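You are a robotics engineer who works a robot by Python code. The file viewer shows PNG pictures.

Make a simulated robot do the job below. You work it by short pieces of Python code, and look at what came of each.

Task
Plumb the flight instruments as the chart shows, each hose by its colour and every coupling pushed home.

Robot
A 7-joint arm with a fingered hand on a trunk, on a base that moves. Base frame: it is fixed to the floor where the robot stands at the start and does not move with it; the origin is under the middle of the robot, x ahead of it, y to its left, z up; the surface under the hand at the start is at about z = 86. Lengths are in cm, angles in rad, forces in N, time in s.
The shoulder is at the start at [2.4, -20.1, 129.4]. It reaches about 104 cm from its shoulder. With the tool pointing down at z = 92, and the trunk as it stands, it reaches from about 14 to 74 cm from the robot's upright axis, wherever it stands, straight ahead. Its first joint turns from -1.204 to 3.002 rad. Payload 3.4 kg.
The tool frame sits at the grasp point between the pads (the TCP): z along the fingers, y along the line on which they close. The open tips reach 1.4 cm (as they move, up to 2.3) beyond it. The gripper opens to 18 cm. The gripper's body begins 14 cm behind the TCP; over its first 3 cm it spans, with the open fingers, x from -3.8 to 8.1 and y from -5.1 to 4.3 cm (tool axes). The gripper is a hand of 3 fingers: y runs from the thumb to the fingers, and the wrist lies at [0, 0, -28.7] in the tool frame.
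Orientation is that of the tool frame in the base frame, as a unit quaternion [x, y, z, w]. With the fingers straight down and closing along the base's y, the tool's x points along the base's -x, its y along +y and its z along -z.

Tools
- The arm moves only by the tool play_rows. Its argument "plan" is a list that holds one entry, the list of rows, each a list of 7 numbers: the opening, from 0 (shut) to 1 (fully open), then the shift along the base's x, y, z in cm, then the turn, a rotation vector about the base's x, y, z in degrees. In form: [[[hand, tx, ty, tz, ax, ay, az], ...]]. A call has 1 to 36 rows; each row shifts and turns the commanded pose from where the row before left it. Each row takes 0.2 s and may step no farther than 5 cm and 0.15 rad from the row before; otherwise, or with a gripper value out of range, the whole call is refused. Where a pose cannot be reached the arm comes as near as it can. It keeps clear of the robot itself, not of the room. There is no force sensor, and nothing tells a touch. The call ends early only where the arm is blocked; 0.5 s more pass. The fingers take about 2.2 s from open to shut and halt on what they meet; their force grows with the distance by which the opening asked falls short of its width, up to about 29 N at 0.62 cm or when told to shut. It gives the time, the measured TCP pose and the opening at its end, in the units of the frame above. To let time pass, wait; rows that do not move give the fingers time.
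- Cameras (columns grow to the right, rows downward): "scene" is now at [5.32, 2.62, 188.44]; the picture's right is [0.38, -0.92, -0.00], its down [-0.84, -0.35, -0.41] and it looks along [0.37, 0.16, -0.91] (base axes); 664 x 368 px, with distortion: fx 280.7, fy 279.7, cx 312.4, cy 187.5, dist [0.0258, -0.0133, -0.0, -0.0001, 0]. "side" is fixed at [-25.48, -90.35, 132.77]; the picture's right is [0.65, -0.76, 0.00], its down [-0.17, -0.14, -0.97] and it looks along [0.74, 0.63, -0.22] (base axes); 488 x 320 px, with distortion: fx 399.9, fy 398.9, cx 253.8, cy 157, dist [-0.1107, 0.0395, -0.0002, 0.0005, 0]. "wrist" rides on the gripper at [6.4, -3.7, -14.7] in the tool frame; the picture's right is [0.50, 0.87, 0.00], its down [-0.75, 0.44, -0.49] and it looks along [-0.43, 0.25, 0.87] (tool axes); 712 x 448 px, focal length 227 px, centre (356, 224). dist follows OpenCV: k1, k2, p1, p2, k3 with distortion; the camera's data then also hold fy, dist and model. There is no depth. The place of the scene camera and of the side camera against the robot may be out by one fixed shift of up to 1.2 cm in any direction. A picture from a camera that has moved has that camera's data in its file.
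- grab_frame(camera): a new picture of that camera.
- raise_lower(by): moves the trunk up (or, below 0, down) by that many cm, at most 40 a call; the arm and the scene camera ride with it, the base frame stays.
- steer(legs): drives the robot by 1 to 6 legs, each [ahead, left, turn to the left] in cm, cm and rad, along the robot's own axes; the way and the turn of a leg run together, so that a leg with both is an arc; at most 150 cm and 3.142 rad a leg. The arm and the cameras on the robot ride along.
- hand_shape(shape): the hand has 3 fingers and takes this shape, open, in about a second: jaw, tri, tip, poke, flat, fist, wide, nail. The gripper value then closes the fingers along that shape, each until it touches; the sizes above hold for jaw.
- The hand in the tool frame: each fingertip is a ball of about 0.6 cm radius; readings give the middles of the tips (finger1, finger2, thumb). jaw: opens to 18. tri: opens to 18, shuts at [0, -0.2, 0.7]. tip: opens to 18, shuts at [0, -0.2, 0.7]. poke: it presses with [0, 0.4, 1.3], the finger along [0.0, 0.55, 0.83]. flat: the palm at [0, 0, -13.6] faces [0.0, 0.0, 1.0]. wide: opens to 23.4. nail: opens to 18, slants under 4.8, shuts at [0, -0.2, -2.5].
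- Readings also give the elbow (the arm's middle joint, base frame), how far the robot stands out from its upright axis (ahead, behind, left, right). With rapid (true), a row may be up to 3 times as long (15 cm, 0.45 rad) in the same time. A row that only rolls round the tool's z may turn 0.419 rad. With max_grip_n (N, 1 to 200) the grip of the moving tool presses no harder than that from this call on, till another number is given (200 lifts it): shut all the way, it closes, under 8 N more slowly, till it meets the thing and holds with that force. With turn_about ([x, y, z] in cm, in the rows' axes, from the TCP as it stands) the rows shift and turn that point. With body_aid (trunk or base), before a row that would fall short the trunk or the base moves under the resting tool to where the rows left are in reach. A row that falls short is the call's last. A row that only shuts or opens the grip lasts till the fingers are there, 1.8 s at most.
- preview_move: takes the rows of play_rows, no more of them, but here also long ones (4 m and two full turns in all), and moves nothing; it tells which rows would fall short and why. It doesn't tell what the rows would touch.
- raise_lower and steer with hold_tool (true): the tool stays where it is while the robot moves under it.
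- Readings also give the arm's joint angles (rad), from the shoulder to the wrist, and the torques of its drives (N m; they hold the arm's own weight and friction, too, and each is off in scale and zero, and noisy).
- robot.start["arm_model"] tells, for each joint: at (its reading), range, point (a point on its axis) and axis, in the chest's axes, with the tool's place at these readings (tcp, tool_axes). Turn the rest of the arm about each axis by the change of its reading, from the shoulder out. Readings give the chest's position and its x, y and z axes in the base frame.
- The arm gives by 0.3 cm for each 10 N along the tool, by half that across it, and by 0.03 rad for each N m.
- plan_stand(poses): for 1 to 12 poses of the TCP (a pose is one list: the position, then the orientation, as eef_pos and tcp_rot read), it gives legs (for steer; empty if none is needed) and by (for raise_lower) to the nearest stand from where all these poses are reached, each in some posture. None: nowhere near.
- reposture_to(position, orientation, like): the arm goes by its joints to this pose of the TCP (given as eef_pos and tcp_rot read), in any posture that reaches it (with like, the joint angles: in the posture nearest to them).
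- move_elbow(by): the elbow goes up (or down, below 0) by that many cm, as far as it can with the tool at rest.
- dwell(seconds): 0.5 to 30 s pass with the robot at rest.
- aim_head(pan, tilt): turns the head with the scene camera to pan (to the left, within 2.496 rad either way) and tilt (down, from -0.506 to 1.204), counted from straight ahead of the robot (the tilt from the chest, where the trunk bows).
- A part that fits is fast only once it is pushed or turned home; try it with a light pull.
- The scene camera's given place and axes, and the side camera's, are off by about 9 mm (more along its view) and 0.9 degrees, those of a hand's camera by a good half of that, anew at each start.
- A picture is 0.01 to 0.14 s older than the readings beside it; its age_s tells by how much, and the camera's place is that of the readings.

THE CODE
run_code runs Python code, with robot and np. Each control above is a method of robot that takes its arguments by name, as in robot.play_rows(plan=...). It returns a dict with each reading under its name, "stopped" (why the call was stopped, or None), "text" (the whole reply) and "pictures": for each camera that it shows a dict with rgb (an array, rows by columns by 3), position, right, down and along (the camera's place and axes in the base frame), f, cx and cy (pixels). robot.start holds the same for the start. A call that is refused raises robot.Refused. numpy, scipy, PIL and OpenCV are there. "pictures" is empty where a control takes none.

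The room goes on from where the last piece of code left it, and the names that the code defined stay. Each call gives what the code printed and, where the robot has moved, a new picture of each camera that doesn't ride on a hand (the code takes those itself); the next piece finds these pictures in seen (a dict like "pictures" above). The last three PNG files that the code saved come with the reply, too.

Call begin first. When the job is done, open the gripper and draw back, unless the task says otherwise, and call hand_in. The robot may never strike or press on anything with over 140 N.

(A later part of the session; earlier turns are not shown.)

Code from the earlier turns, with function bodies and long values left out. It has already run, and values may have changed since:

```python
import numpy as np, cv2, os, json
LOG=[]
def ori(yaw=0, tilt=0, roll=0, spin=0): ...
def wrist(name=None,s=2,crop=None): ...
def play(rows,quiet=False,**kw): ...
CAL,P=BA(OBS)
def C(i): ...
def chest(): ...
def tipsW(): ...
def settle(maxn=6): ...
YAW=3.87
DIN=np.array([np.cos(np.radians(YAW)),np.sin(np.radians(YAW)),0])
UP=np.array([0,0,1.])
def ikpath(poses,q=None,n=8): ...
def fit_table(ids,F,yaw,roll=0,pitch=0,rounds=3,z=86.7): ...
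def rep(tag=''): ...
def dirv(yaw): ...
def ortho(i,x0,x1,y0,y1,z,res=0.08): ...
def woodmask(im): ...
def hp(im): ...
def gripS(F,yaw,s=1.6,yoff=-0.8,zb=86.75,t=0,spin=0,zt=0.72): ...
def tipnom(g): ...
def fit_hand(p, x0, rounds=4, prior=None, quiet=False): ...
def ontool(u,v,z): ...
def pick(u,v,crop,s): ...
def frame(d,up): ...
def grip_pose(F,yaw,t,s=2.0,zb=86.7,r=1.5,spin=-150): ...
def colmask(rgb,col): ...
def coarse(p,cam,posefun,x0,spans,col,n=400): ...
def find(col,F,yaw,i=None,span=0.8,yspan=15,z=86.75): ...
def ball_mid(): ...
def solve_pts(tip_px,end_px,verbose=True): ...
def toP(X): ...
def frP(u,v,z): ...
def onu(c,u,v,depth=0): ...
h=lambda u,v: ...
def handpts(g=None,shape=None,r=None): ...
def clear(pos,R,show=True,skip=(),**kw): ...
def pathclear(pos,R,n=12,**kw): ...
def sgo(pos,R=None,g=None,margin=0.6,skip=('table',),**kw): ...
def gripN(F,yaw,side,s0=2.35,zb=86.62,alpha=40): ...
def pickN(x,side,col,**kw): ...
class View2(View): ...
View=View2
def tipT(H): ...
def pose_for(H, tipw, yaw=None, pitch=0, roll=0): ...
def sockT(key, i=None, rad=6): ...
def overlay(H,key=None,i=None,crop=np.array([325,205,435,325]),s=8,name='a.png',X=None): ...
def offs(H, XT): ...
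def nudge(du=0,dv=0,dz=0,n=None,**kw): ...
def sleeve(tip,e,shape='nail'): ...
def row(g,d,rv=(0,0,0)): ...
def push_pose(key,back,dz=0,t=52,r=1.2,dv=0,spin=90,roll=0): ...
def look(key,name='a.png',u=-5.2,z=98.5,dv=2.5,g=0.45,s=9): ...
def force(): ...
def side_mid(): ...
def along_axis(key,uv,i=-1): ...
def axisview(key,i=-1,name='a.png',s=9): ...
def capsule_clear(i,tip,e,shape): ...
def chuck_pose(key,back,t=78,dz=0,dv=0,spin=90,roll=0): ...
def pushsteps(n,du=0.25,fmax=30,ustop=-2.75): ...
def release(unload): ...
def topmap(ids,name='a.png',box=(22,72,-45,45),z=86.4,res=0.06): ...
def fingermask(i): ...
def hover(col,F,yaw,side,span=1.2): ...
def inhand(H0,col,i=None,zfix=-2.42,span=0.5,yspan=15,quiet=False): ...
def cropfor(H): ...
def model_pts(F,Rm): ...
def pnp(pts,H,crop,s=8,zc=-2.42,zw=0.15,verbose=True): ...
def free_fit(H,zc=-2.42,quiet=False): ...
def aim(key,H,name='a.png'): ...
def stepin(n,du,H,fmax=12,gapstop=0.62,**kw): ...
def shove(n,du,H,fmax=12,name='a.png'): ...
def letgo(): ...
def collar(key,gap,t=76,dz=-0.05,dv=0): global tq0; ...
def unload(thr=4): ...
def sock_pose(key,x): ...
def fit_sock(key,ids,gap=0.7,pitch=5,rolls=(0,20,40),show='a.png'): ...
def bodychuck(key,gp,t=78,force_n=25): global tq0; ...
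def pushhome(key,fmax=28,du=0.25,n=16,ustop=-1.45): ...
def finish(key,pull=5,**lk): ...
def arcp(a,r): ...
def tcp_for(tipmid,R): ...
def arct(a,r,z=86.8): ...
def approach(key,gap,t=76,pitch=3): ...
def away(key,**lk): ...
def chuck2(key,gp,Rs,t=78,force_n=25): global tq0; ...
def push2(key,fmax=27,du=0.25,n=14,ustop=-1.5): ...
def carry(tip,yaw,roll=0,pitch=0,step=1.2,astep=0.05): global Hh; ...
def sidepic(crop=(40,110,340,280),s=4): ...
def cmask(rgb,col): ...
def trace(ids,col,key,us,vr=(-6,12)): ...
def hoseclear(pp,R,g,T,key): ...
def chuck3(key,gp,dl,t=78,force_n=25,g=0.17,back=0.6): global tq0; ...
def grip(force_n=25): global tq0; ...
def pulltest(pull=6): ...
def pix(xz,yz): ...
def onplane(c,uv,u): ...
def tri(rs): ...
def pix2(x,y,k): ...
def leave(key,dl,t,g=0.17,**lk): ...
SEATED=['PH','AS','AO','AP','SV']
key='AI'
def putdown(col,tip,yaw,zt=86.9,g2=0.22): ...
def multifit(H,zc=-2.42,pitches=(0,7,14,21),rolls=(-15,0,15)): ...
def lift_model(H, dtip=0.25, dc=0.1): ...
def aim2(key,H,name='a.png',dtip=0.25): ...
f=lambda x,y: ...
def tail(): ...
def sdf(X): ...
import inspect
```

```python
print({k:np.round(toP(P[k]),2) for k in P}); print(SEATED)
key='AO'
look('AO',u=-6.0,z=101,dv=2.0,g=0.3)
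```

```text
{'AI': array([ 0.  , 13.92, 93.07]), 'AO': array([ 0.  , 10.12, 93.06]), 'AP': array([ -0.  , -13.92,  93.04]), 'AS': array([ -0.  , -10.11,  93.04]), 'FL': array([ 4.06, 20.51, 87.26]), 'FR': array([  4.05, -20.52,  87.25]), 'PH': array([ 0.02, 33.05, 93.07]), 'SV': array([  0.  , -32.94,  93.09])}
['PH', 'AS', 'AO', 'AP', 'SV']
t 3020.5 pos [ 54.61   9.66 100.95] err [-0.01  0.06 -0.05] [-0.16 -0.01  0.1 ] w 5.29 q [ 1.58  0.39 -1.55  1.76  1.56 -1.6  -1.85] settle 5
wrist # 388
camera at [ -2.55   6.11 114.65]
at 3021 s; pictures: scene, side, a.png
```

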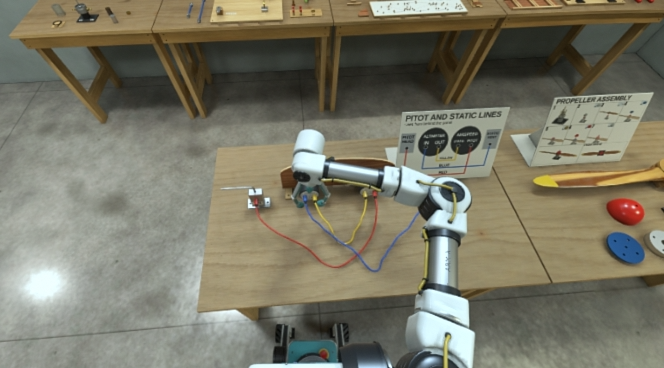

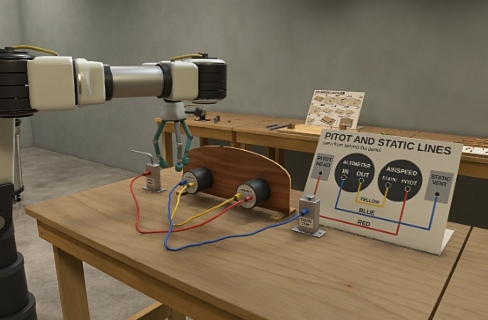

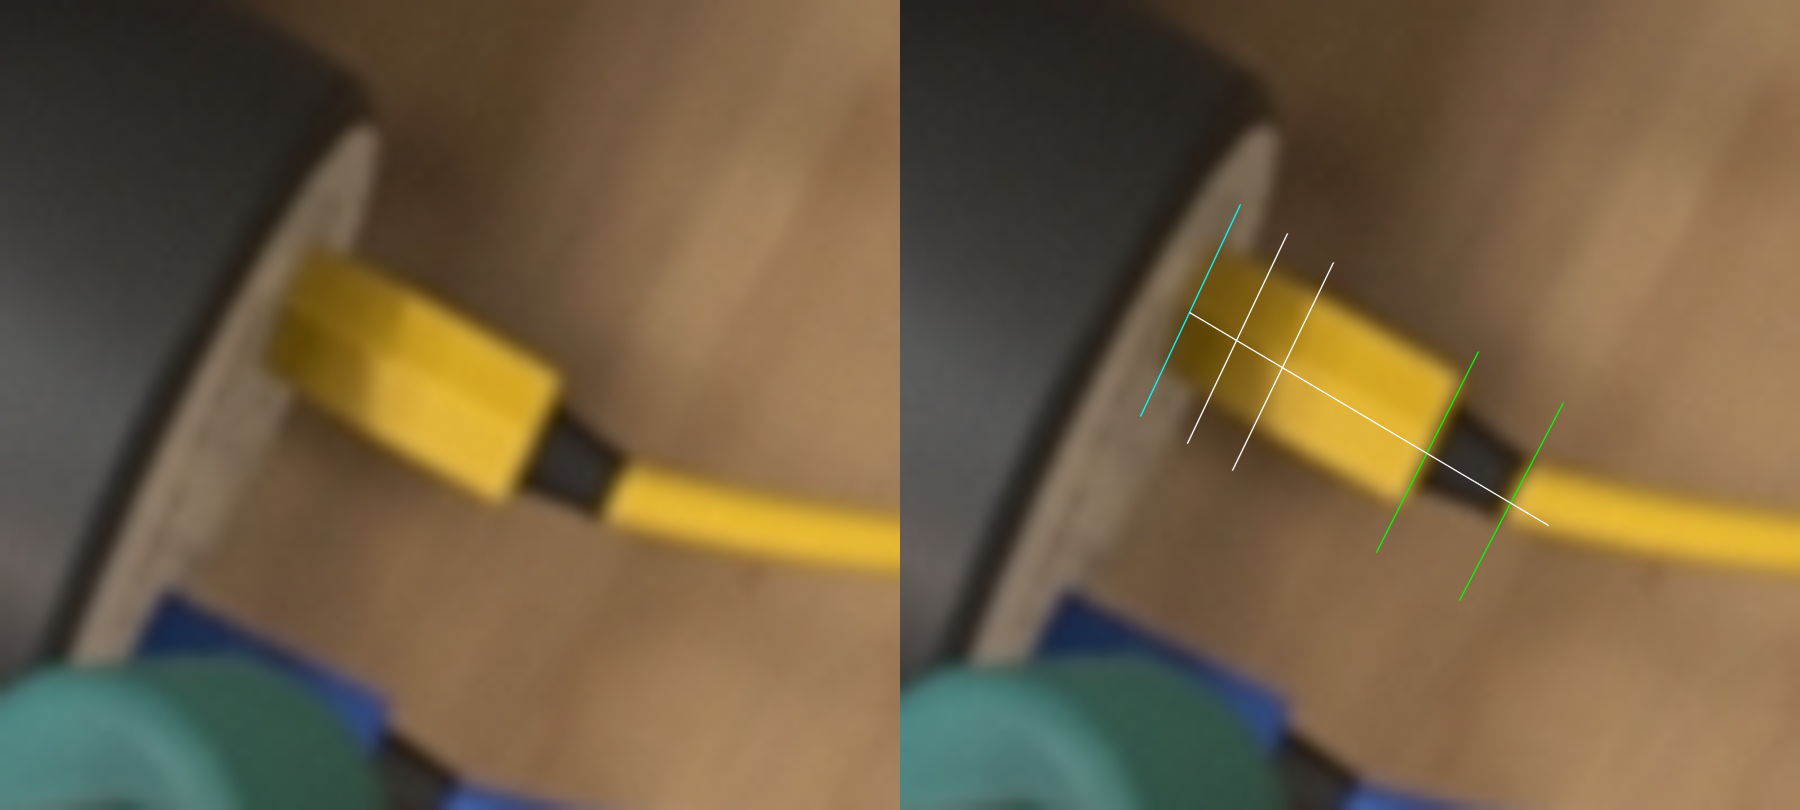

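```python
SEATED.append('AI')
for k,n in [('AS','a.png'),('AP','b.png'),('SV','c.png')]:
    key=k
    look(k,name=n,u=-6.0,z=101,dv=2.0,g=0.3)
```

```text
t 3027.0 pos [ 56.14 -10.72 101.  ] err [ 0.16 -0.13  0.  ] [-0.16 -0.01  0.1 ] w 5.29 q [ 1.57  0.8  -1.55  1.86  1.56 -1.59 -2.15] settle 3
wrist # 389
camera at [ -2.62 -14.29 114.54]
t 3031.7 pos [ 56.05 -14.45 101.02] err [-0.19 -0.06  0.02] [-0.16 -0.01  0.1 ] w 5.29 q [ 1.56  0.86 -1.54  1.85  1.55 -1.59 -2.22] settle 4
wrist # 390
camera at [ -2.78 -17.89 114.57]
t 3036.7 pos [ 57.64 -33.3  100.9 ] err [ 0.12  0.06 -0.1 ] [-0.   -0.   -0.47] w 5.29 q [ 1.58  1.06 -1.54  1.62  1.56 -1.59 -2.65] settle 2
wrist # 391
camera at [ -2.55 -36.91 114.46]
at 3037 s; pictures: scene, side, a.png, b.png, c.png
```

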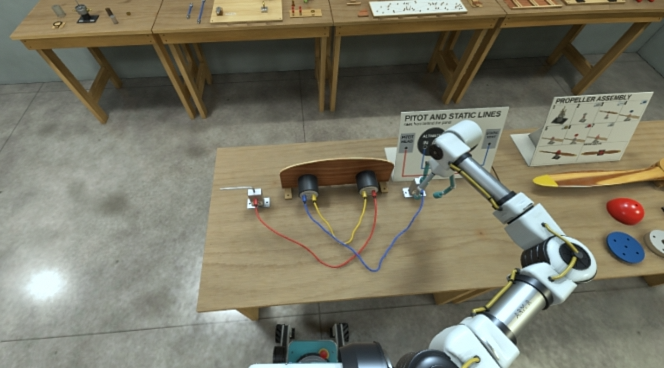

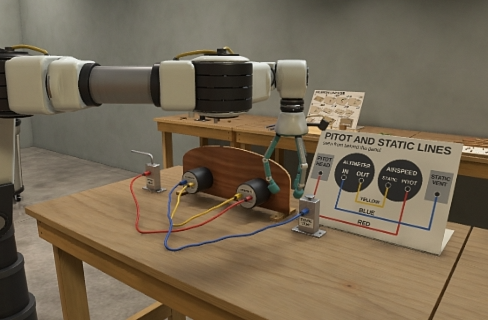

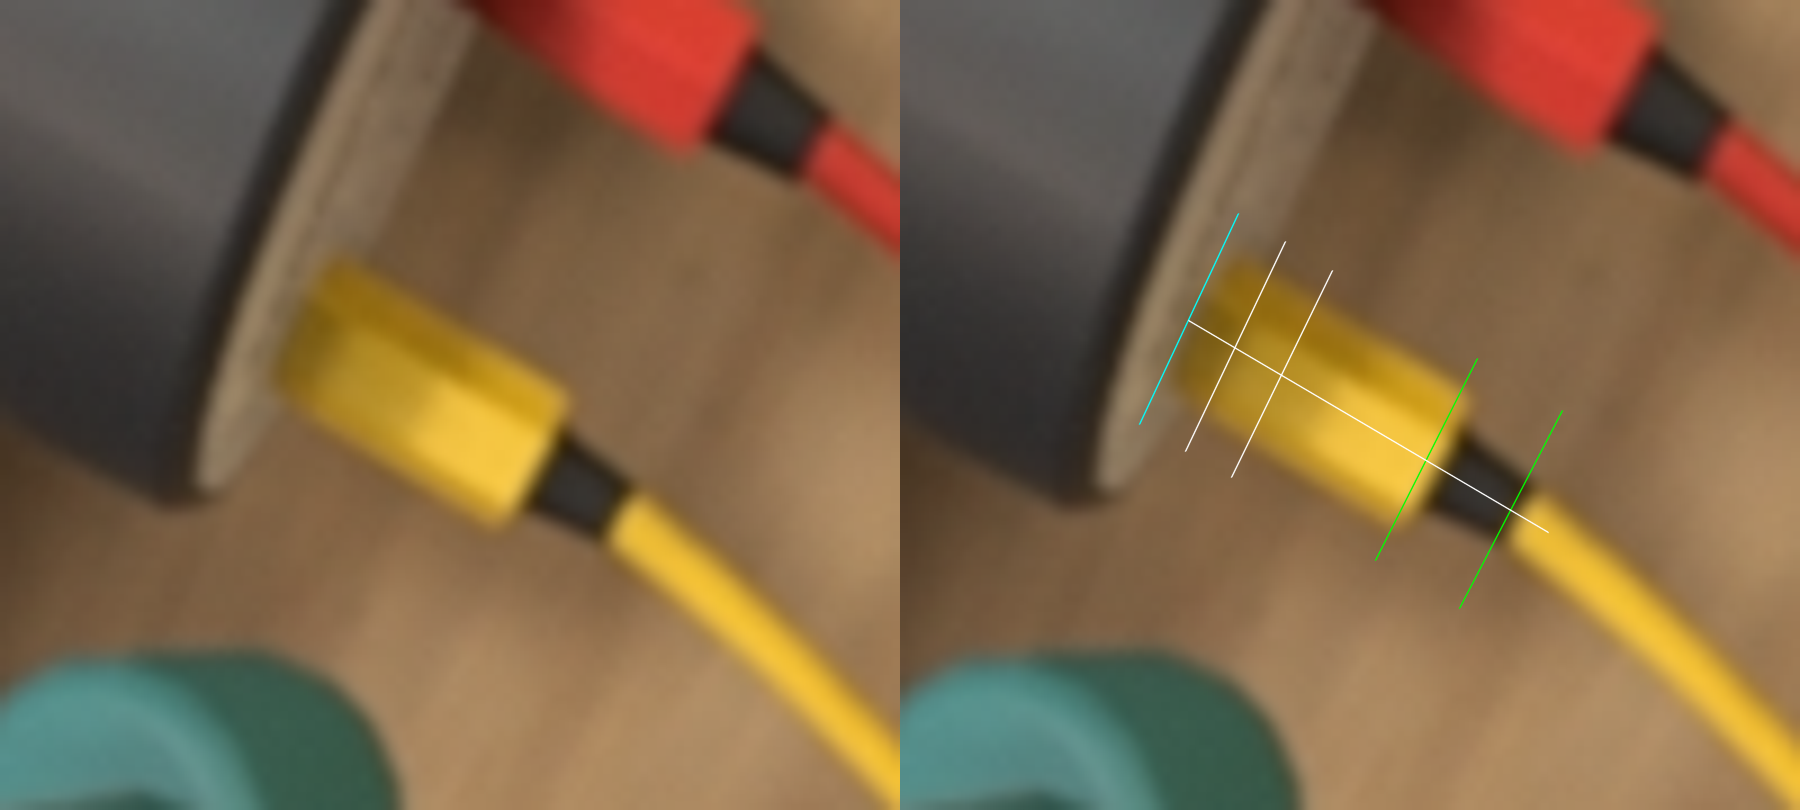

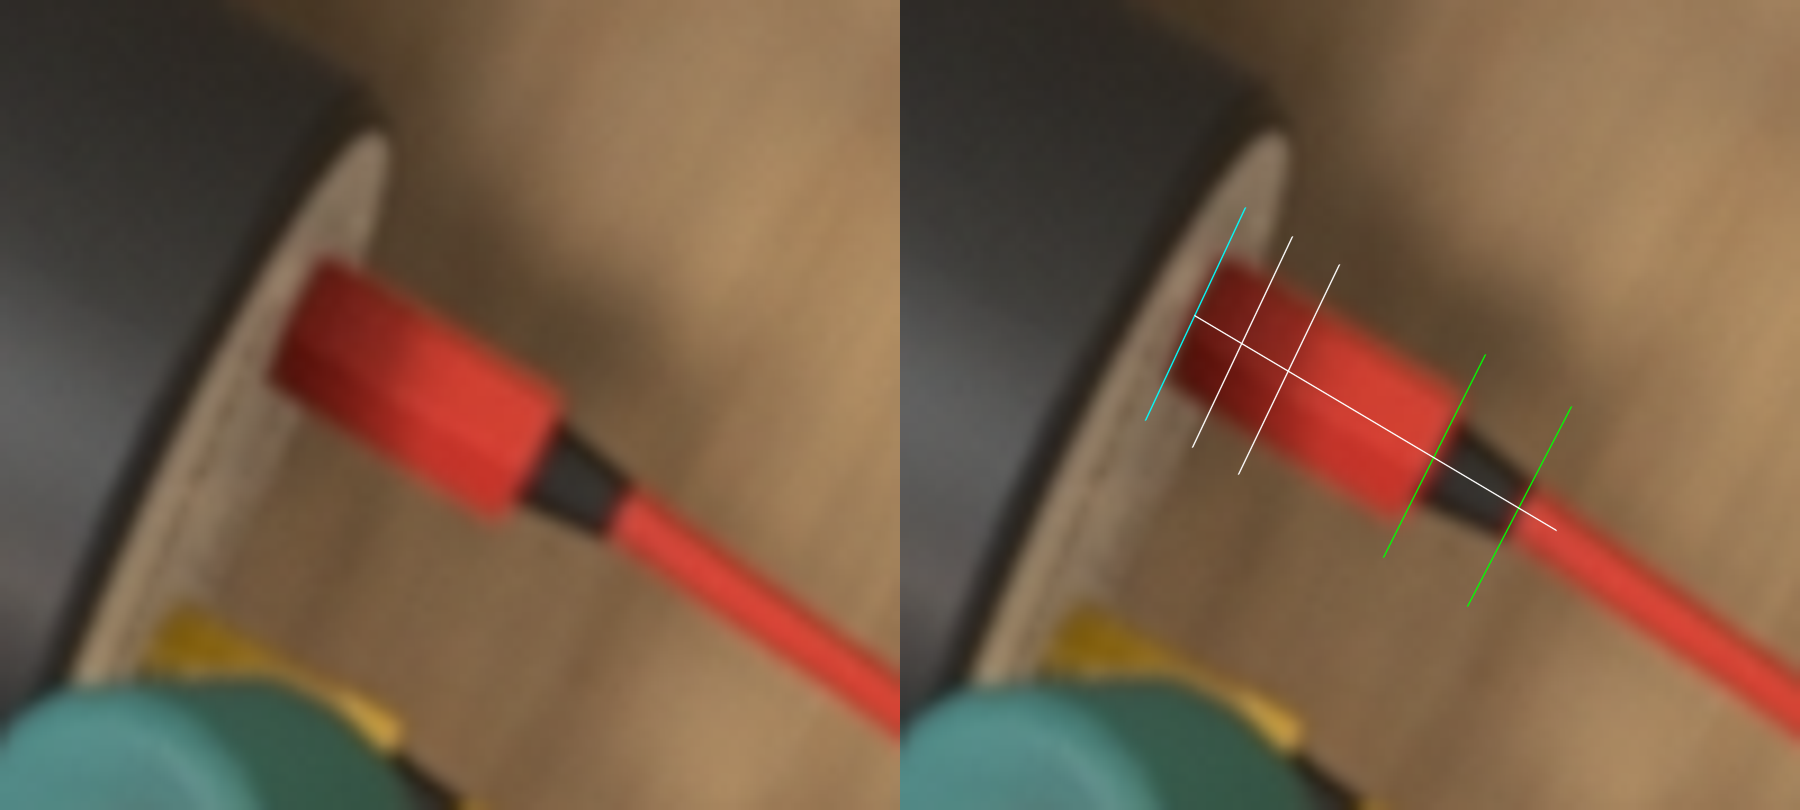

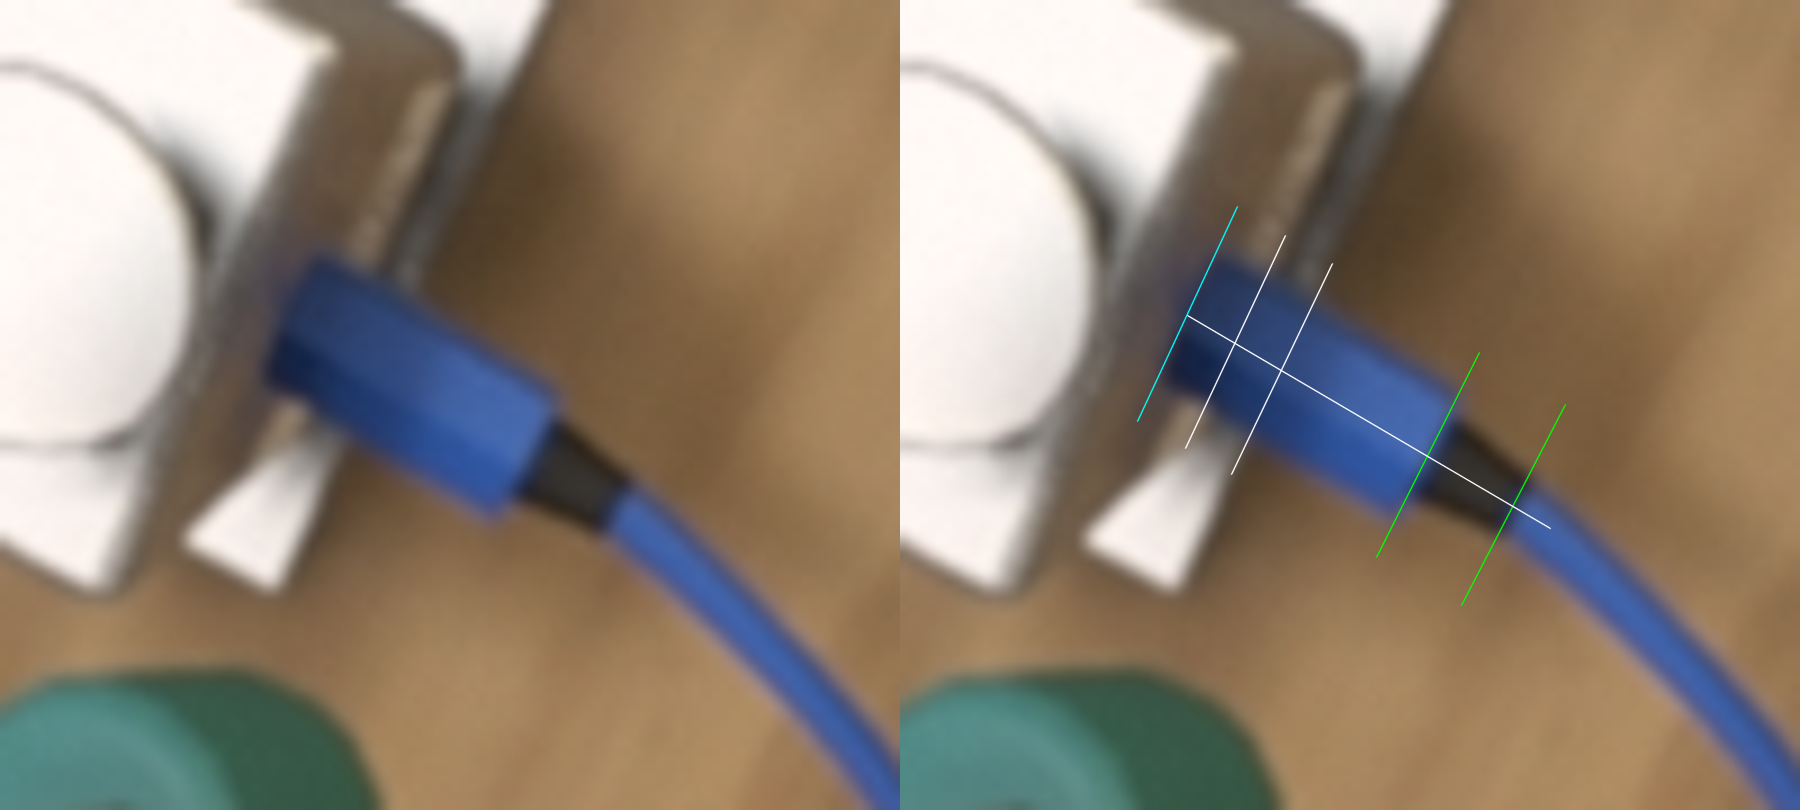

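```python
sgo(frP(-9,-20,105),ori(YAW,0,0,90),g=0.3,quiet=True)
sgo(frP(-9,25,105),ori(YAW,0,0,90),g=0.3)
```

```text
t 3050.1 pos [ 50.59  22.27 105.02] err [-0.17  0.02  0.02] [ 0.25 -0.07  0.02] w 5.29 q [ 1.64  0.13 -1.52  1.67  1.62 -1.62 -1.67] settle 1
at 3050 s; pictures: scene, side
```

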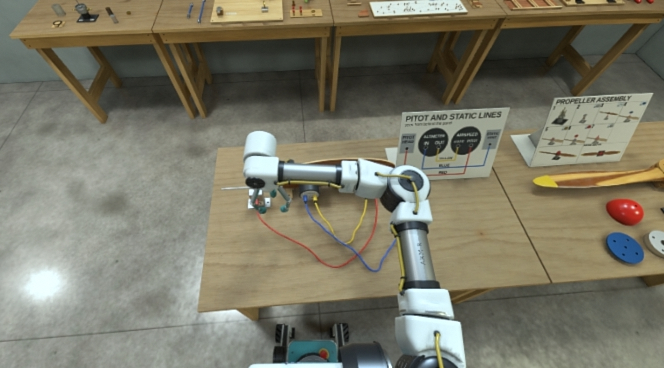

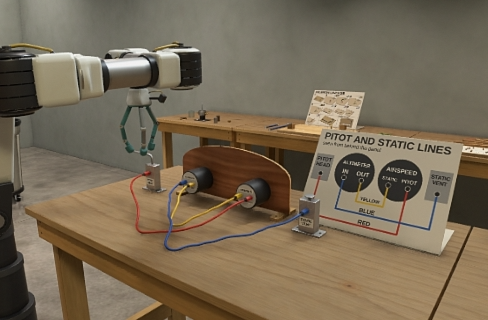

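```python
key='PH'
print(pathclear(frP(-6,35.05,101),ori(YAW,0,0,90),g=0.3,skip=('table',)))
sgo(frP(-9,35.05,103),ori(YAW,0,0,90),g=0.3,margin=1.5)
look('PH',u=-6.0,z=101,dv=2.0,g=0.3)
```

```text
(2.52, 'tube', 'th0')
t 3054.2 pos [ 50.07  32.4  103.01] err [-0.01  0.12  0.01] [-0.16 -0.01  0.02] w 5.29 q [ 1.6  -0.13 -1.54  1.39  1.58 -1.6  -1.68] settle 2
t 3058.9 pos [ 53.15  32.46 100.98] err [ 0.08 -0.01 -0.02] [-0.16 -0.01  0.02] w 5.29 q [ 1.57 -0.17 -1.56  1.26  1.55 -1.58 -1.78] settle 4
wrist # 392
camera at [ -2.48  29.04 114.59]
at 3059 s; pictures: scene, side, a.png
```

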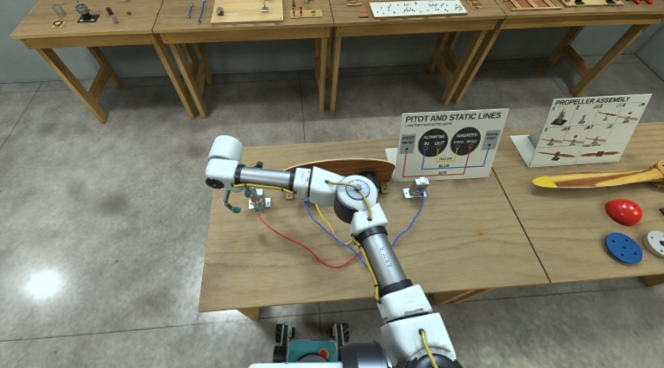

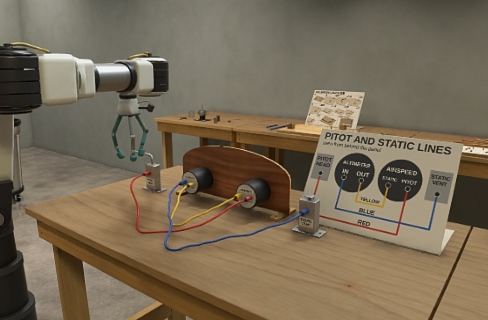

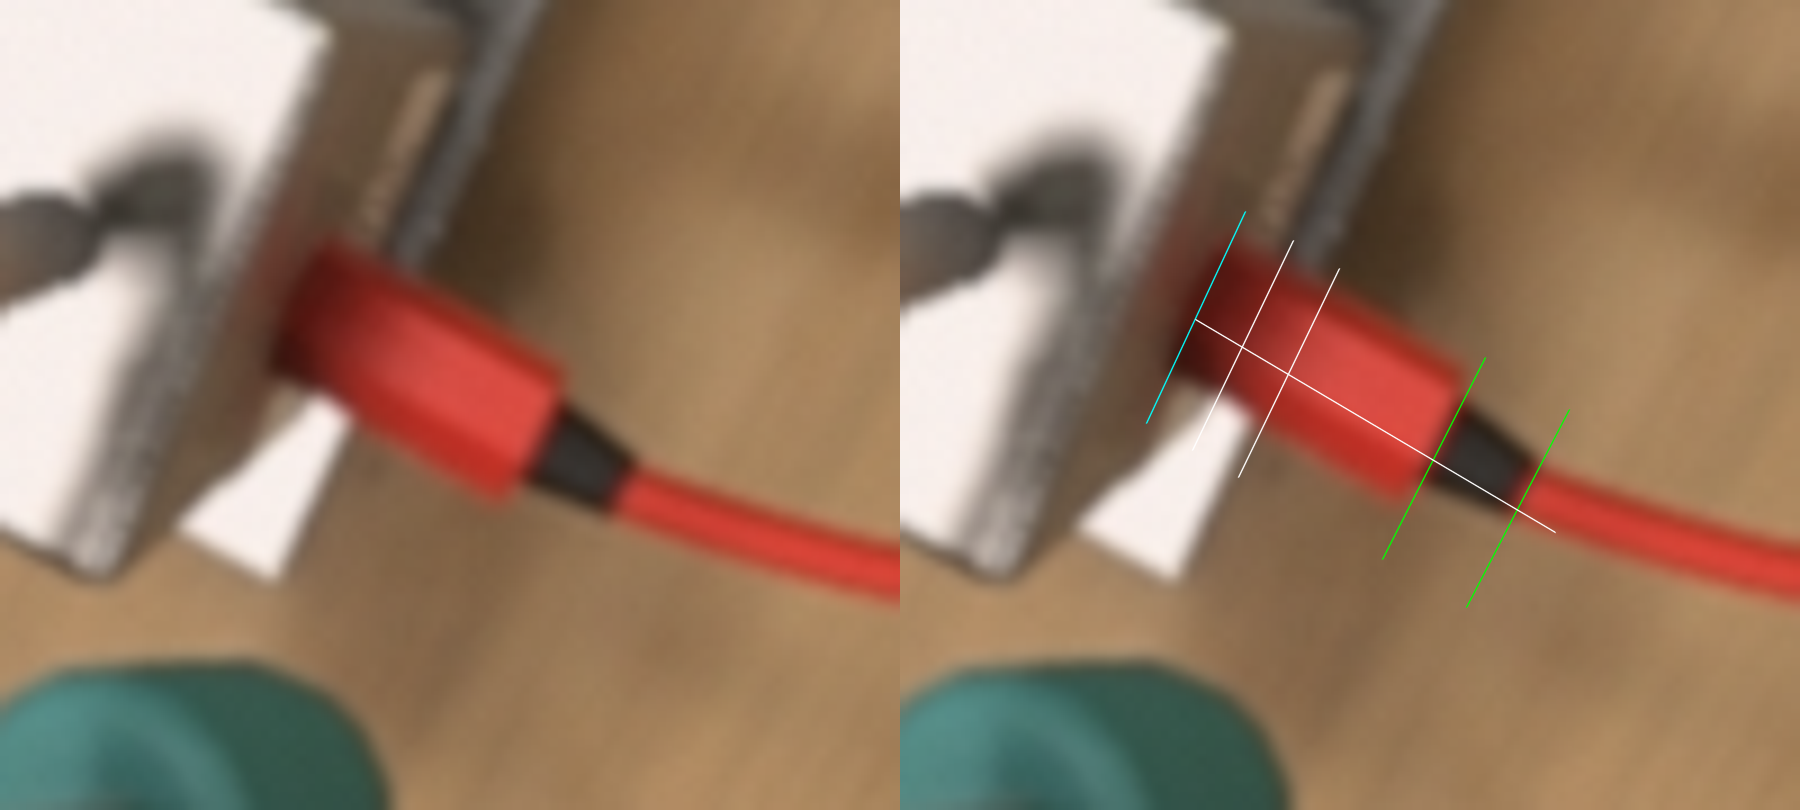

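```python
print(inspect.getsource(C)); 
try: print(COL if 'COL' in globals() else None)
except Exception as e: print(e)
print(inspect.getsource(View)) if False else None
F,Rm=fit_sock('PH',[392],gap=0.0,pitch=0)
for t in (78,71):
  for dl in (-20,-10,0,10,20):
    R=ori(YAW,t,0,90+dl);pp=frP(-1.9,33.05,93.07)-R.apply([0,0,.72])
    print(t,dl,clear(pp,R,g=0.17,show=False))
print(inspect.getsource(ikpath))
```

```text
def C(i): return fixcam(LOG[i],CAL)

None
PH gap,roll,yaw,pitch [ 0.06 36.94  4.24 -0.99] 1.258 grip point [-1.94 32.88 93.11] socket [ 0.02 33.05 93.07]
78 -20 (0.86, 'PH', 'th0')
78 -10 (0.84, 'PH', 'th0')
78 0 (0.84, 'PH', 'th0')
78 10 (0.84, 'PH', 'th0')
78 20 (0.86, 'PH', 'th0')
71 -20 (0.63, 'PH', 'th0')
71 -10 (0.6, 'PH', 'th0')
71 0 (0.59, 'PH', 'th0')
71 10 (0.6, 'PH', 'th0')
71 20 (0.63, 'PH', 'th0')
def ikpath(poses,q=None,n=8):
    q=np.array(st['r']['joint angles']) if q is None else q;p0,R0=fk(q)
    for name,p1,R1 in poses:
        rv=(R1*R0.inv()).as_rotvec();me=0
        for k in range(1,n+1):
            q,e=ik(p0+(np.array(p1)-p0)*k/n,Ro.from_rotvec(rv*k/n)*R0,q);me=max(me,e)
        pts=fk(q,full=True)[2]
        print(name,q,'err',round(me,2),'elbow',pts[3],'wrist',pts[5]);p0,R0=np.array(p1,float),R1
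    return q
at 3059 s; pictures: a.png
```

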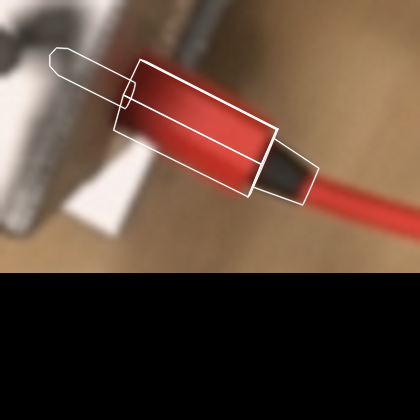

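```python
R=ori(YAW,75,0,90);pp=frP(-1.9,33.0,93.07)-R.apply([0,0,.72])
ikpath([('up',frP(-8,33,101),ori(YAW,35,0,90)),('pre',pp-0.6*DIN+3.5*UP,R),('grip',pp,R)])
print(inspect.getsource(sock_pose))
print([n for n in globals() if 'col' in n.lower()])
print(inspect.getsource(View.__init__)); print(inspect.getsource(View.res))
```

```text
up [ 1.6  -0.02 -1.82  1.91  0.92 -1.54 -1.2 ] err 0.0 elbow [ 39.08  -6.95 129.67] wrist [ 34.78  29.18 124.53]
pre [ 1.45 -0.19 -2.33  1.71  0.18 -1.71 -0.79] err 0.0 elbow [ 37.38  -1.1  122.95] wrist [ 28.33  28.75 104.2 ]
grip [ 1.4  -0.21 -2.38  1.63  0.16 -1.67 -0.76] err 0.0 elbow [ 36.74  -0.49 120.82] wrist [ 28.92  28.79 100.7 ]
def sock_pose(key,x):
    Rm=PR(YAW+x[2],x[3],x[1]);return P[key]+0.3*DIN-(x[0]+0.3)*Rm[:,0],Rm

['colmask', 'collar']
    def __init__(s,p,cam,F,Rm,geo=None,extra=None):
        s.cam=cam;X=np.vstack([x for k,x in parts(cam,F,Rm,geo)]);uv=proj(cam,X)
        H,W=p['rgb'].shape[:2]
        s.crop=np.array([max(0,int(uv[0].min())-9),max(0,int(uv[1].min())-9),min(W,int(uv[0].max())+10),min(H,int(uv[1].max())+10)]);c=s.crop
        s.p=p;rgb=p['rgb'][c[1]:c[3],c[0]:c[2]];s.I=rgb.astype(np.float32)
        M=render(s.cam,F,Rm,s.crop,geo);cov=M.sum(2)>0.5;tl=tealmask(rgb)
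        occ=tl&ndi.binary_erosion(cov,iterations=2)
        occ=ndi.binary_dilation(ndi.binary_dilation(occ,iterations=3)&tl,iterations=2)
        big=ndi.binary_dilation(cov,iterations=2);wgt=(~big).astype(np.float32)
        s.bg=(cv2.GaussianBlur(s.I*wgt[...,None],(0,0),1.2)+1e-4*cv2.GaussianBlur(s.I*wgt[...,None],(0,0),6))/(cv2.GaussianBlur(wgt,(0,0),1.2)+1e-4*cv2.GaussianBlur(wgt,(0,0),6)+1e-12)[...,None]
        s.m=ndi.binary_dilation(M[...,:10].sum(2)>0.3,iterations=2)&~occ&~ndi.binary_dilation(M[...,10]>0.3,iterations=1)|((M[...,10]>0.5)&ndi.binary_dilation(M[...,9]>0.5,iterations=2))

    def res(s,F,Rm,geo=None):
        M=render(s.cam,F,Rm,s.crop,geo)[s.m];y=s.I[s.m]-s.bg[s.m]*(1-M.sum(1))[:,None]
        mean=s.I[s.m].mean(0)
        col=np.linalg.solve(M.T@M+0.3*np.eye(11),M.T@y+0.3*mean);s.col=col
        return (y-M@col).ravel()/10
at 3059 s; pictures: none, as the robot has not moved
```

```python
dl=22;t=70
R=ori(YAW,t,0,90+dl);pp=frP(-2.0,32.95,93.07)-R.apply([0,0,.72])
ikpath([('up',frP(-8,33,101),ori(YAW,35,0,90)),('pre',pp-0.6*DIN+3.5*UP,R),('grip',pp,R)])
clear(pp,R,g=0.17)
sgo(frP(-8,33,101),ori(YAW,35,0,90),g=0.2,astep=0.05,quiet=True)
chuck3('PH',[-2.0,32.95,93.07],dl,t=t)
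n=len(LOG)-1
F,Rm=fit_sock('PH',[392,n-1,n],gap=0.0,pitch=0)
print(toP(tipsW()),toP(tipsW().mean(0)))
```

```text
up [ 1.6  -0.02 -1.82  1.91  0.92 -1.54 -1.2 ] err 0.0 elbow [ 39.08  -6.95 129.67] wrist [ 34.78  29.18 124.53]
pre [ 1.57 -0.22 -2.35  1.77  0.34 -1.64 -1.11] err 0.0 elbow [ 37.68  -0.14 127.17] wrist [ 29.    28.74 106.65]
grip [ 1.51 -0.24 -2.4   1.69  0.31 -1.6  -1.08] err 0.0 elbow [ 37.24   0.5  124.86] wrist [ 29.6   28.78 103.15]
clear [(0.7, 'PH', 'th0'), (2.26, 'tube', 'th0'), (4.24, 'table', 'f22'), (10.86, 'feet', 'f10')]
clear [(0.7, 'PH', 'th0'), (2.26, 'tube', 'th0'), (4.24, 'table', 'f22'), (10.86, 'feet', 'f10')]
wrist # 393
t 3086.1 pos [56.6  30.53 93.21] err [ 0.07 -0.08 -0.11] [0.51 0.14 0.21] w 3.03 q [ 1.3  -0.11 -2.2   1.65  0.08 -1.64 -1.33] settle 5
wrist # 394
PH gap,roll,yaw,pitch [ 0.29 22.42  3.53 -0.99] 1.234 grip point [-2.17 32.89 93.12] socket [ 0.02 33.05 93.07]
[[-2.07 30.77 92.6 ]
 [-2.56 34.26 91.34]
 [-1.25 33.73 94.87]] [-1.96 32.92 92.94]
at 3086 s; pictures: scene, side, b.png, a.png
```

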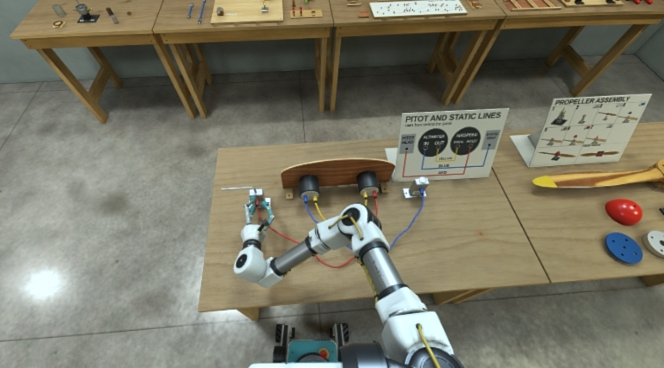

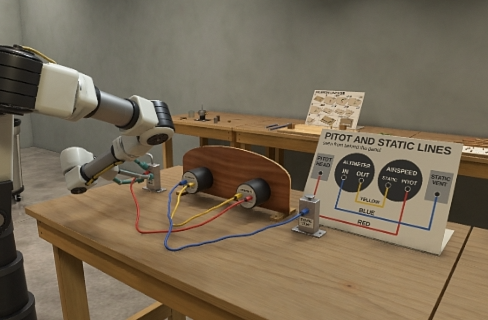

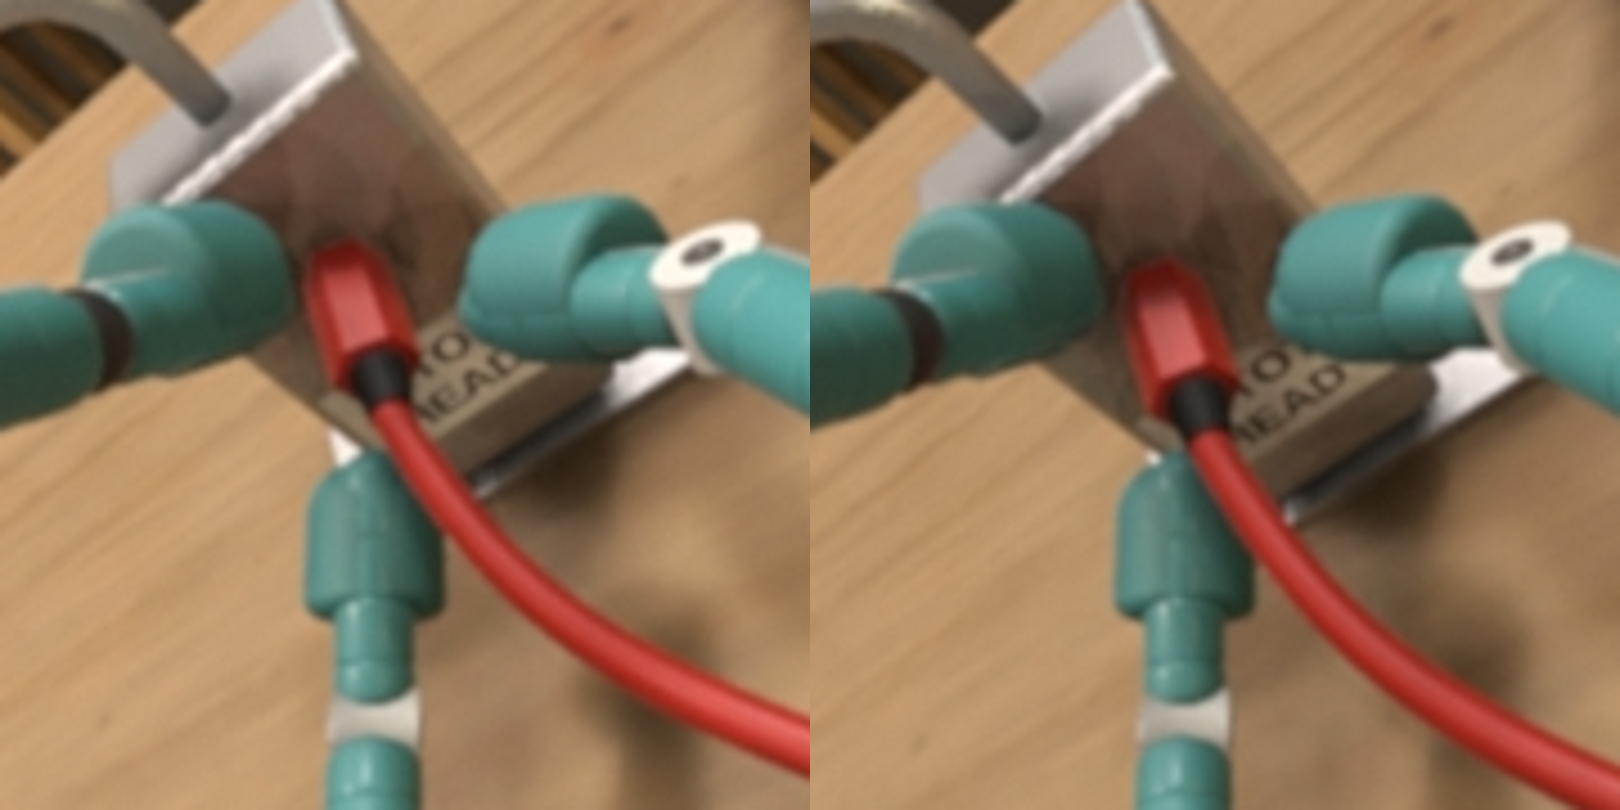

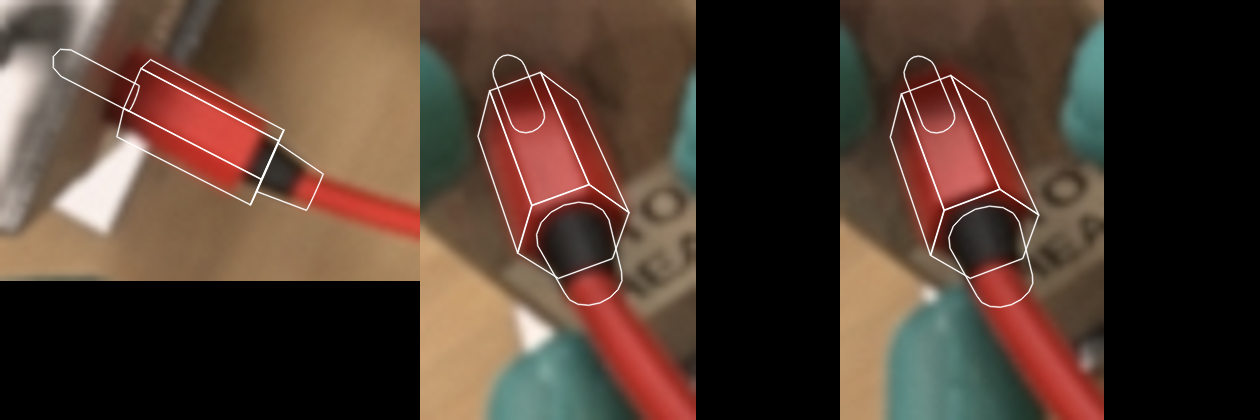

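```python
dl=36
R=ori(YAW,t,0,90+dl);pp=frP(-2.0,32.92,93.15)-R.apply([0,0,.72])
clear(pp,R,g=0.17)
sgo(pp,R,g=0.17,step=0.4,astep=0.03,fix=1,margin=0.3)
print(toP(tipsW()),toP(tipsW().mean(0)))
grip()
```

```text
clear [(0.79, 'PH', 'th0'), (2.51, 'tube', 'th0'), (3.57, 'table', 'f22'), (11.05, 'feet', 'f10')]
t 3094.9 pos [56.71 30.68 93.44] err [0.18 0.1  0.04] [-0.07 -0.28  0.01] w 3.03 q [ 1.32 -0.13 -2.22  1.65  0.1  -1.65 -1.56] settle 4
[[-1.78 30.88 93.35]
 [-2.52 33.92 91.29]
 [-1.23 34.35 94.85]] [-1.84 33.05 93.16]
closed w 0.95 tips [ 0.78  0.48  0.69 -0.99  0.7   0.71  0.01 -0.76  0.64] z [93.23 92.07 93.76] pos [56.68 30.61 93.39] tq [16.28 -4.17  9.33  2.99 -0.41 -0.19 -0.06]
[[-1.85 32.03 93.23]
 [-2.24 33.33 92.07]
 [-1.71 33.38 93.76]] mid [-1.94 32.91 93.02] [-3.23 -0.19 -1.85]
wrist # 395
at 3099 s; pictures: scene, side, b.png
```

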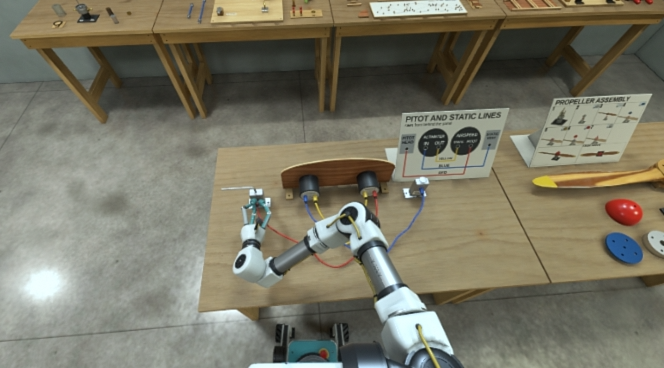

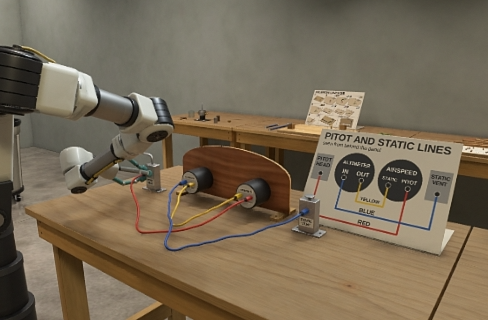

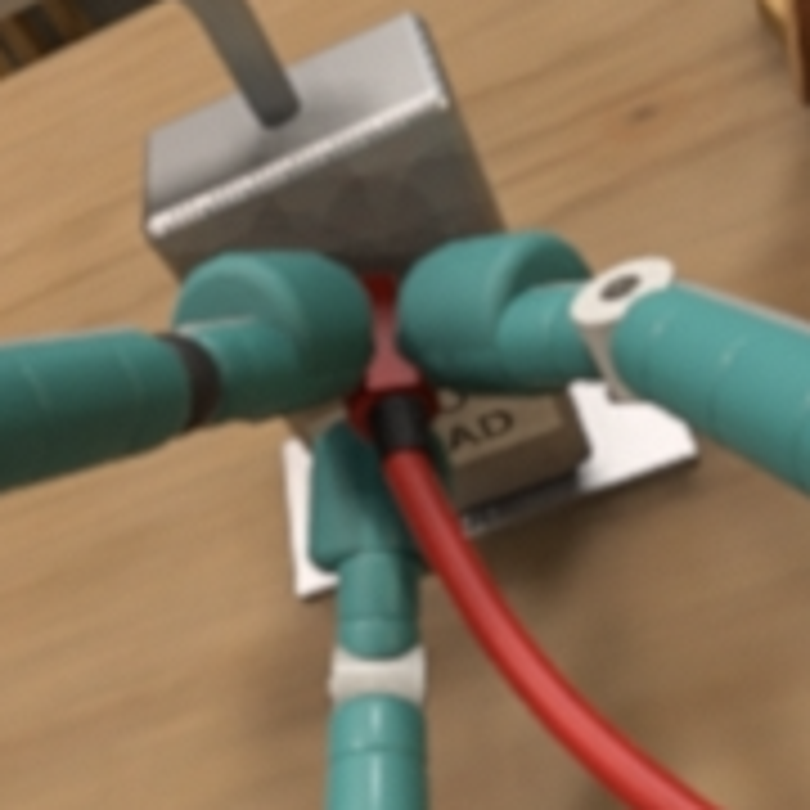

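```python
for k in range(3):
    nudge(0.2);print('press',force(),toP(tipsW().mean(0)))
    if force()[0]>8: break
pulltest(7)
print(force(),toP(tipsW().mean(0)))
```

```text
press [ 0.91  0.3  -2.7 ] [-1.91 32.94 93.01]
press [ 4.38  0.7  -2.7 ] [-1.84 33.06 93.16]
press [ 8.16  0.84 -3.6 ] [-1.87 33.06 93.2 ]
unloaded [ 0.95 -0.59 -1.2 ] [-1.93 33.01 93.2 ]
pull [-6.72 -0.41 -1.39] [-1.94 32.99 93.2 ]
pressed back [ 6.6   0.84 -3.02]
[ 1.74  0.57 -2.71] [-1.82 33.05 93.14]
at 3136 s; pictures: scene, side
```

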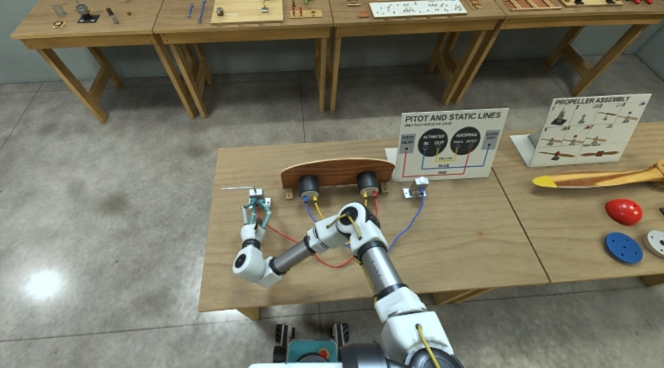

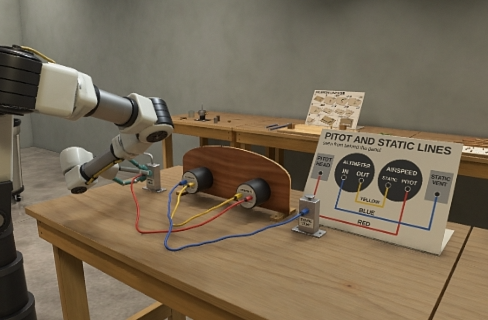

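```python
play([row(0.18,[0,0,0])]*2,quiet=True);settle();print('open',force())
R=ori(YAW,t,0,90+15);pp=frP(-3.0,33.1,93.1)-R.apply([0,0,.72])
sgo(pp,R,g=0.18,step=0.4,astep=0.04,quiet=True,margin=0.3)
sgo(pp+4.2*UP-0.7*DIN,R,g=0.18,step=0.6,quiet=True,margin=0.3);wrist('w.png')
sgo(frP(-8,33,101),ori(YAW,35,0,90),g=0.2,astep=0.05,quiet=True)
look('PH',u=-6.0,z=101,dv=2.0,g=0.3)
```

```text
open [-0.99  0.12 -0.31]
wrist # 396
t 3160.4 pos [ 53.13  32.24 101.06] err [ 0.06 -0.23  0.06] [-0.08 -0.08 -0.06] w 5.46 q [ 1.41 -0.19 -1.35  1.26  1.32 -1.75 -1.8 ] settle 1
wrist # 397
camera at [ -2.66  28.88 114.78]
at 3160 s; pictures: scene, side, w.png, a.png
```

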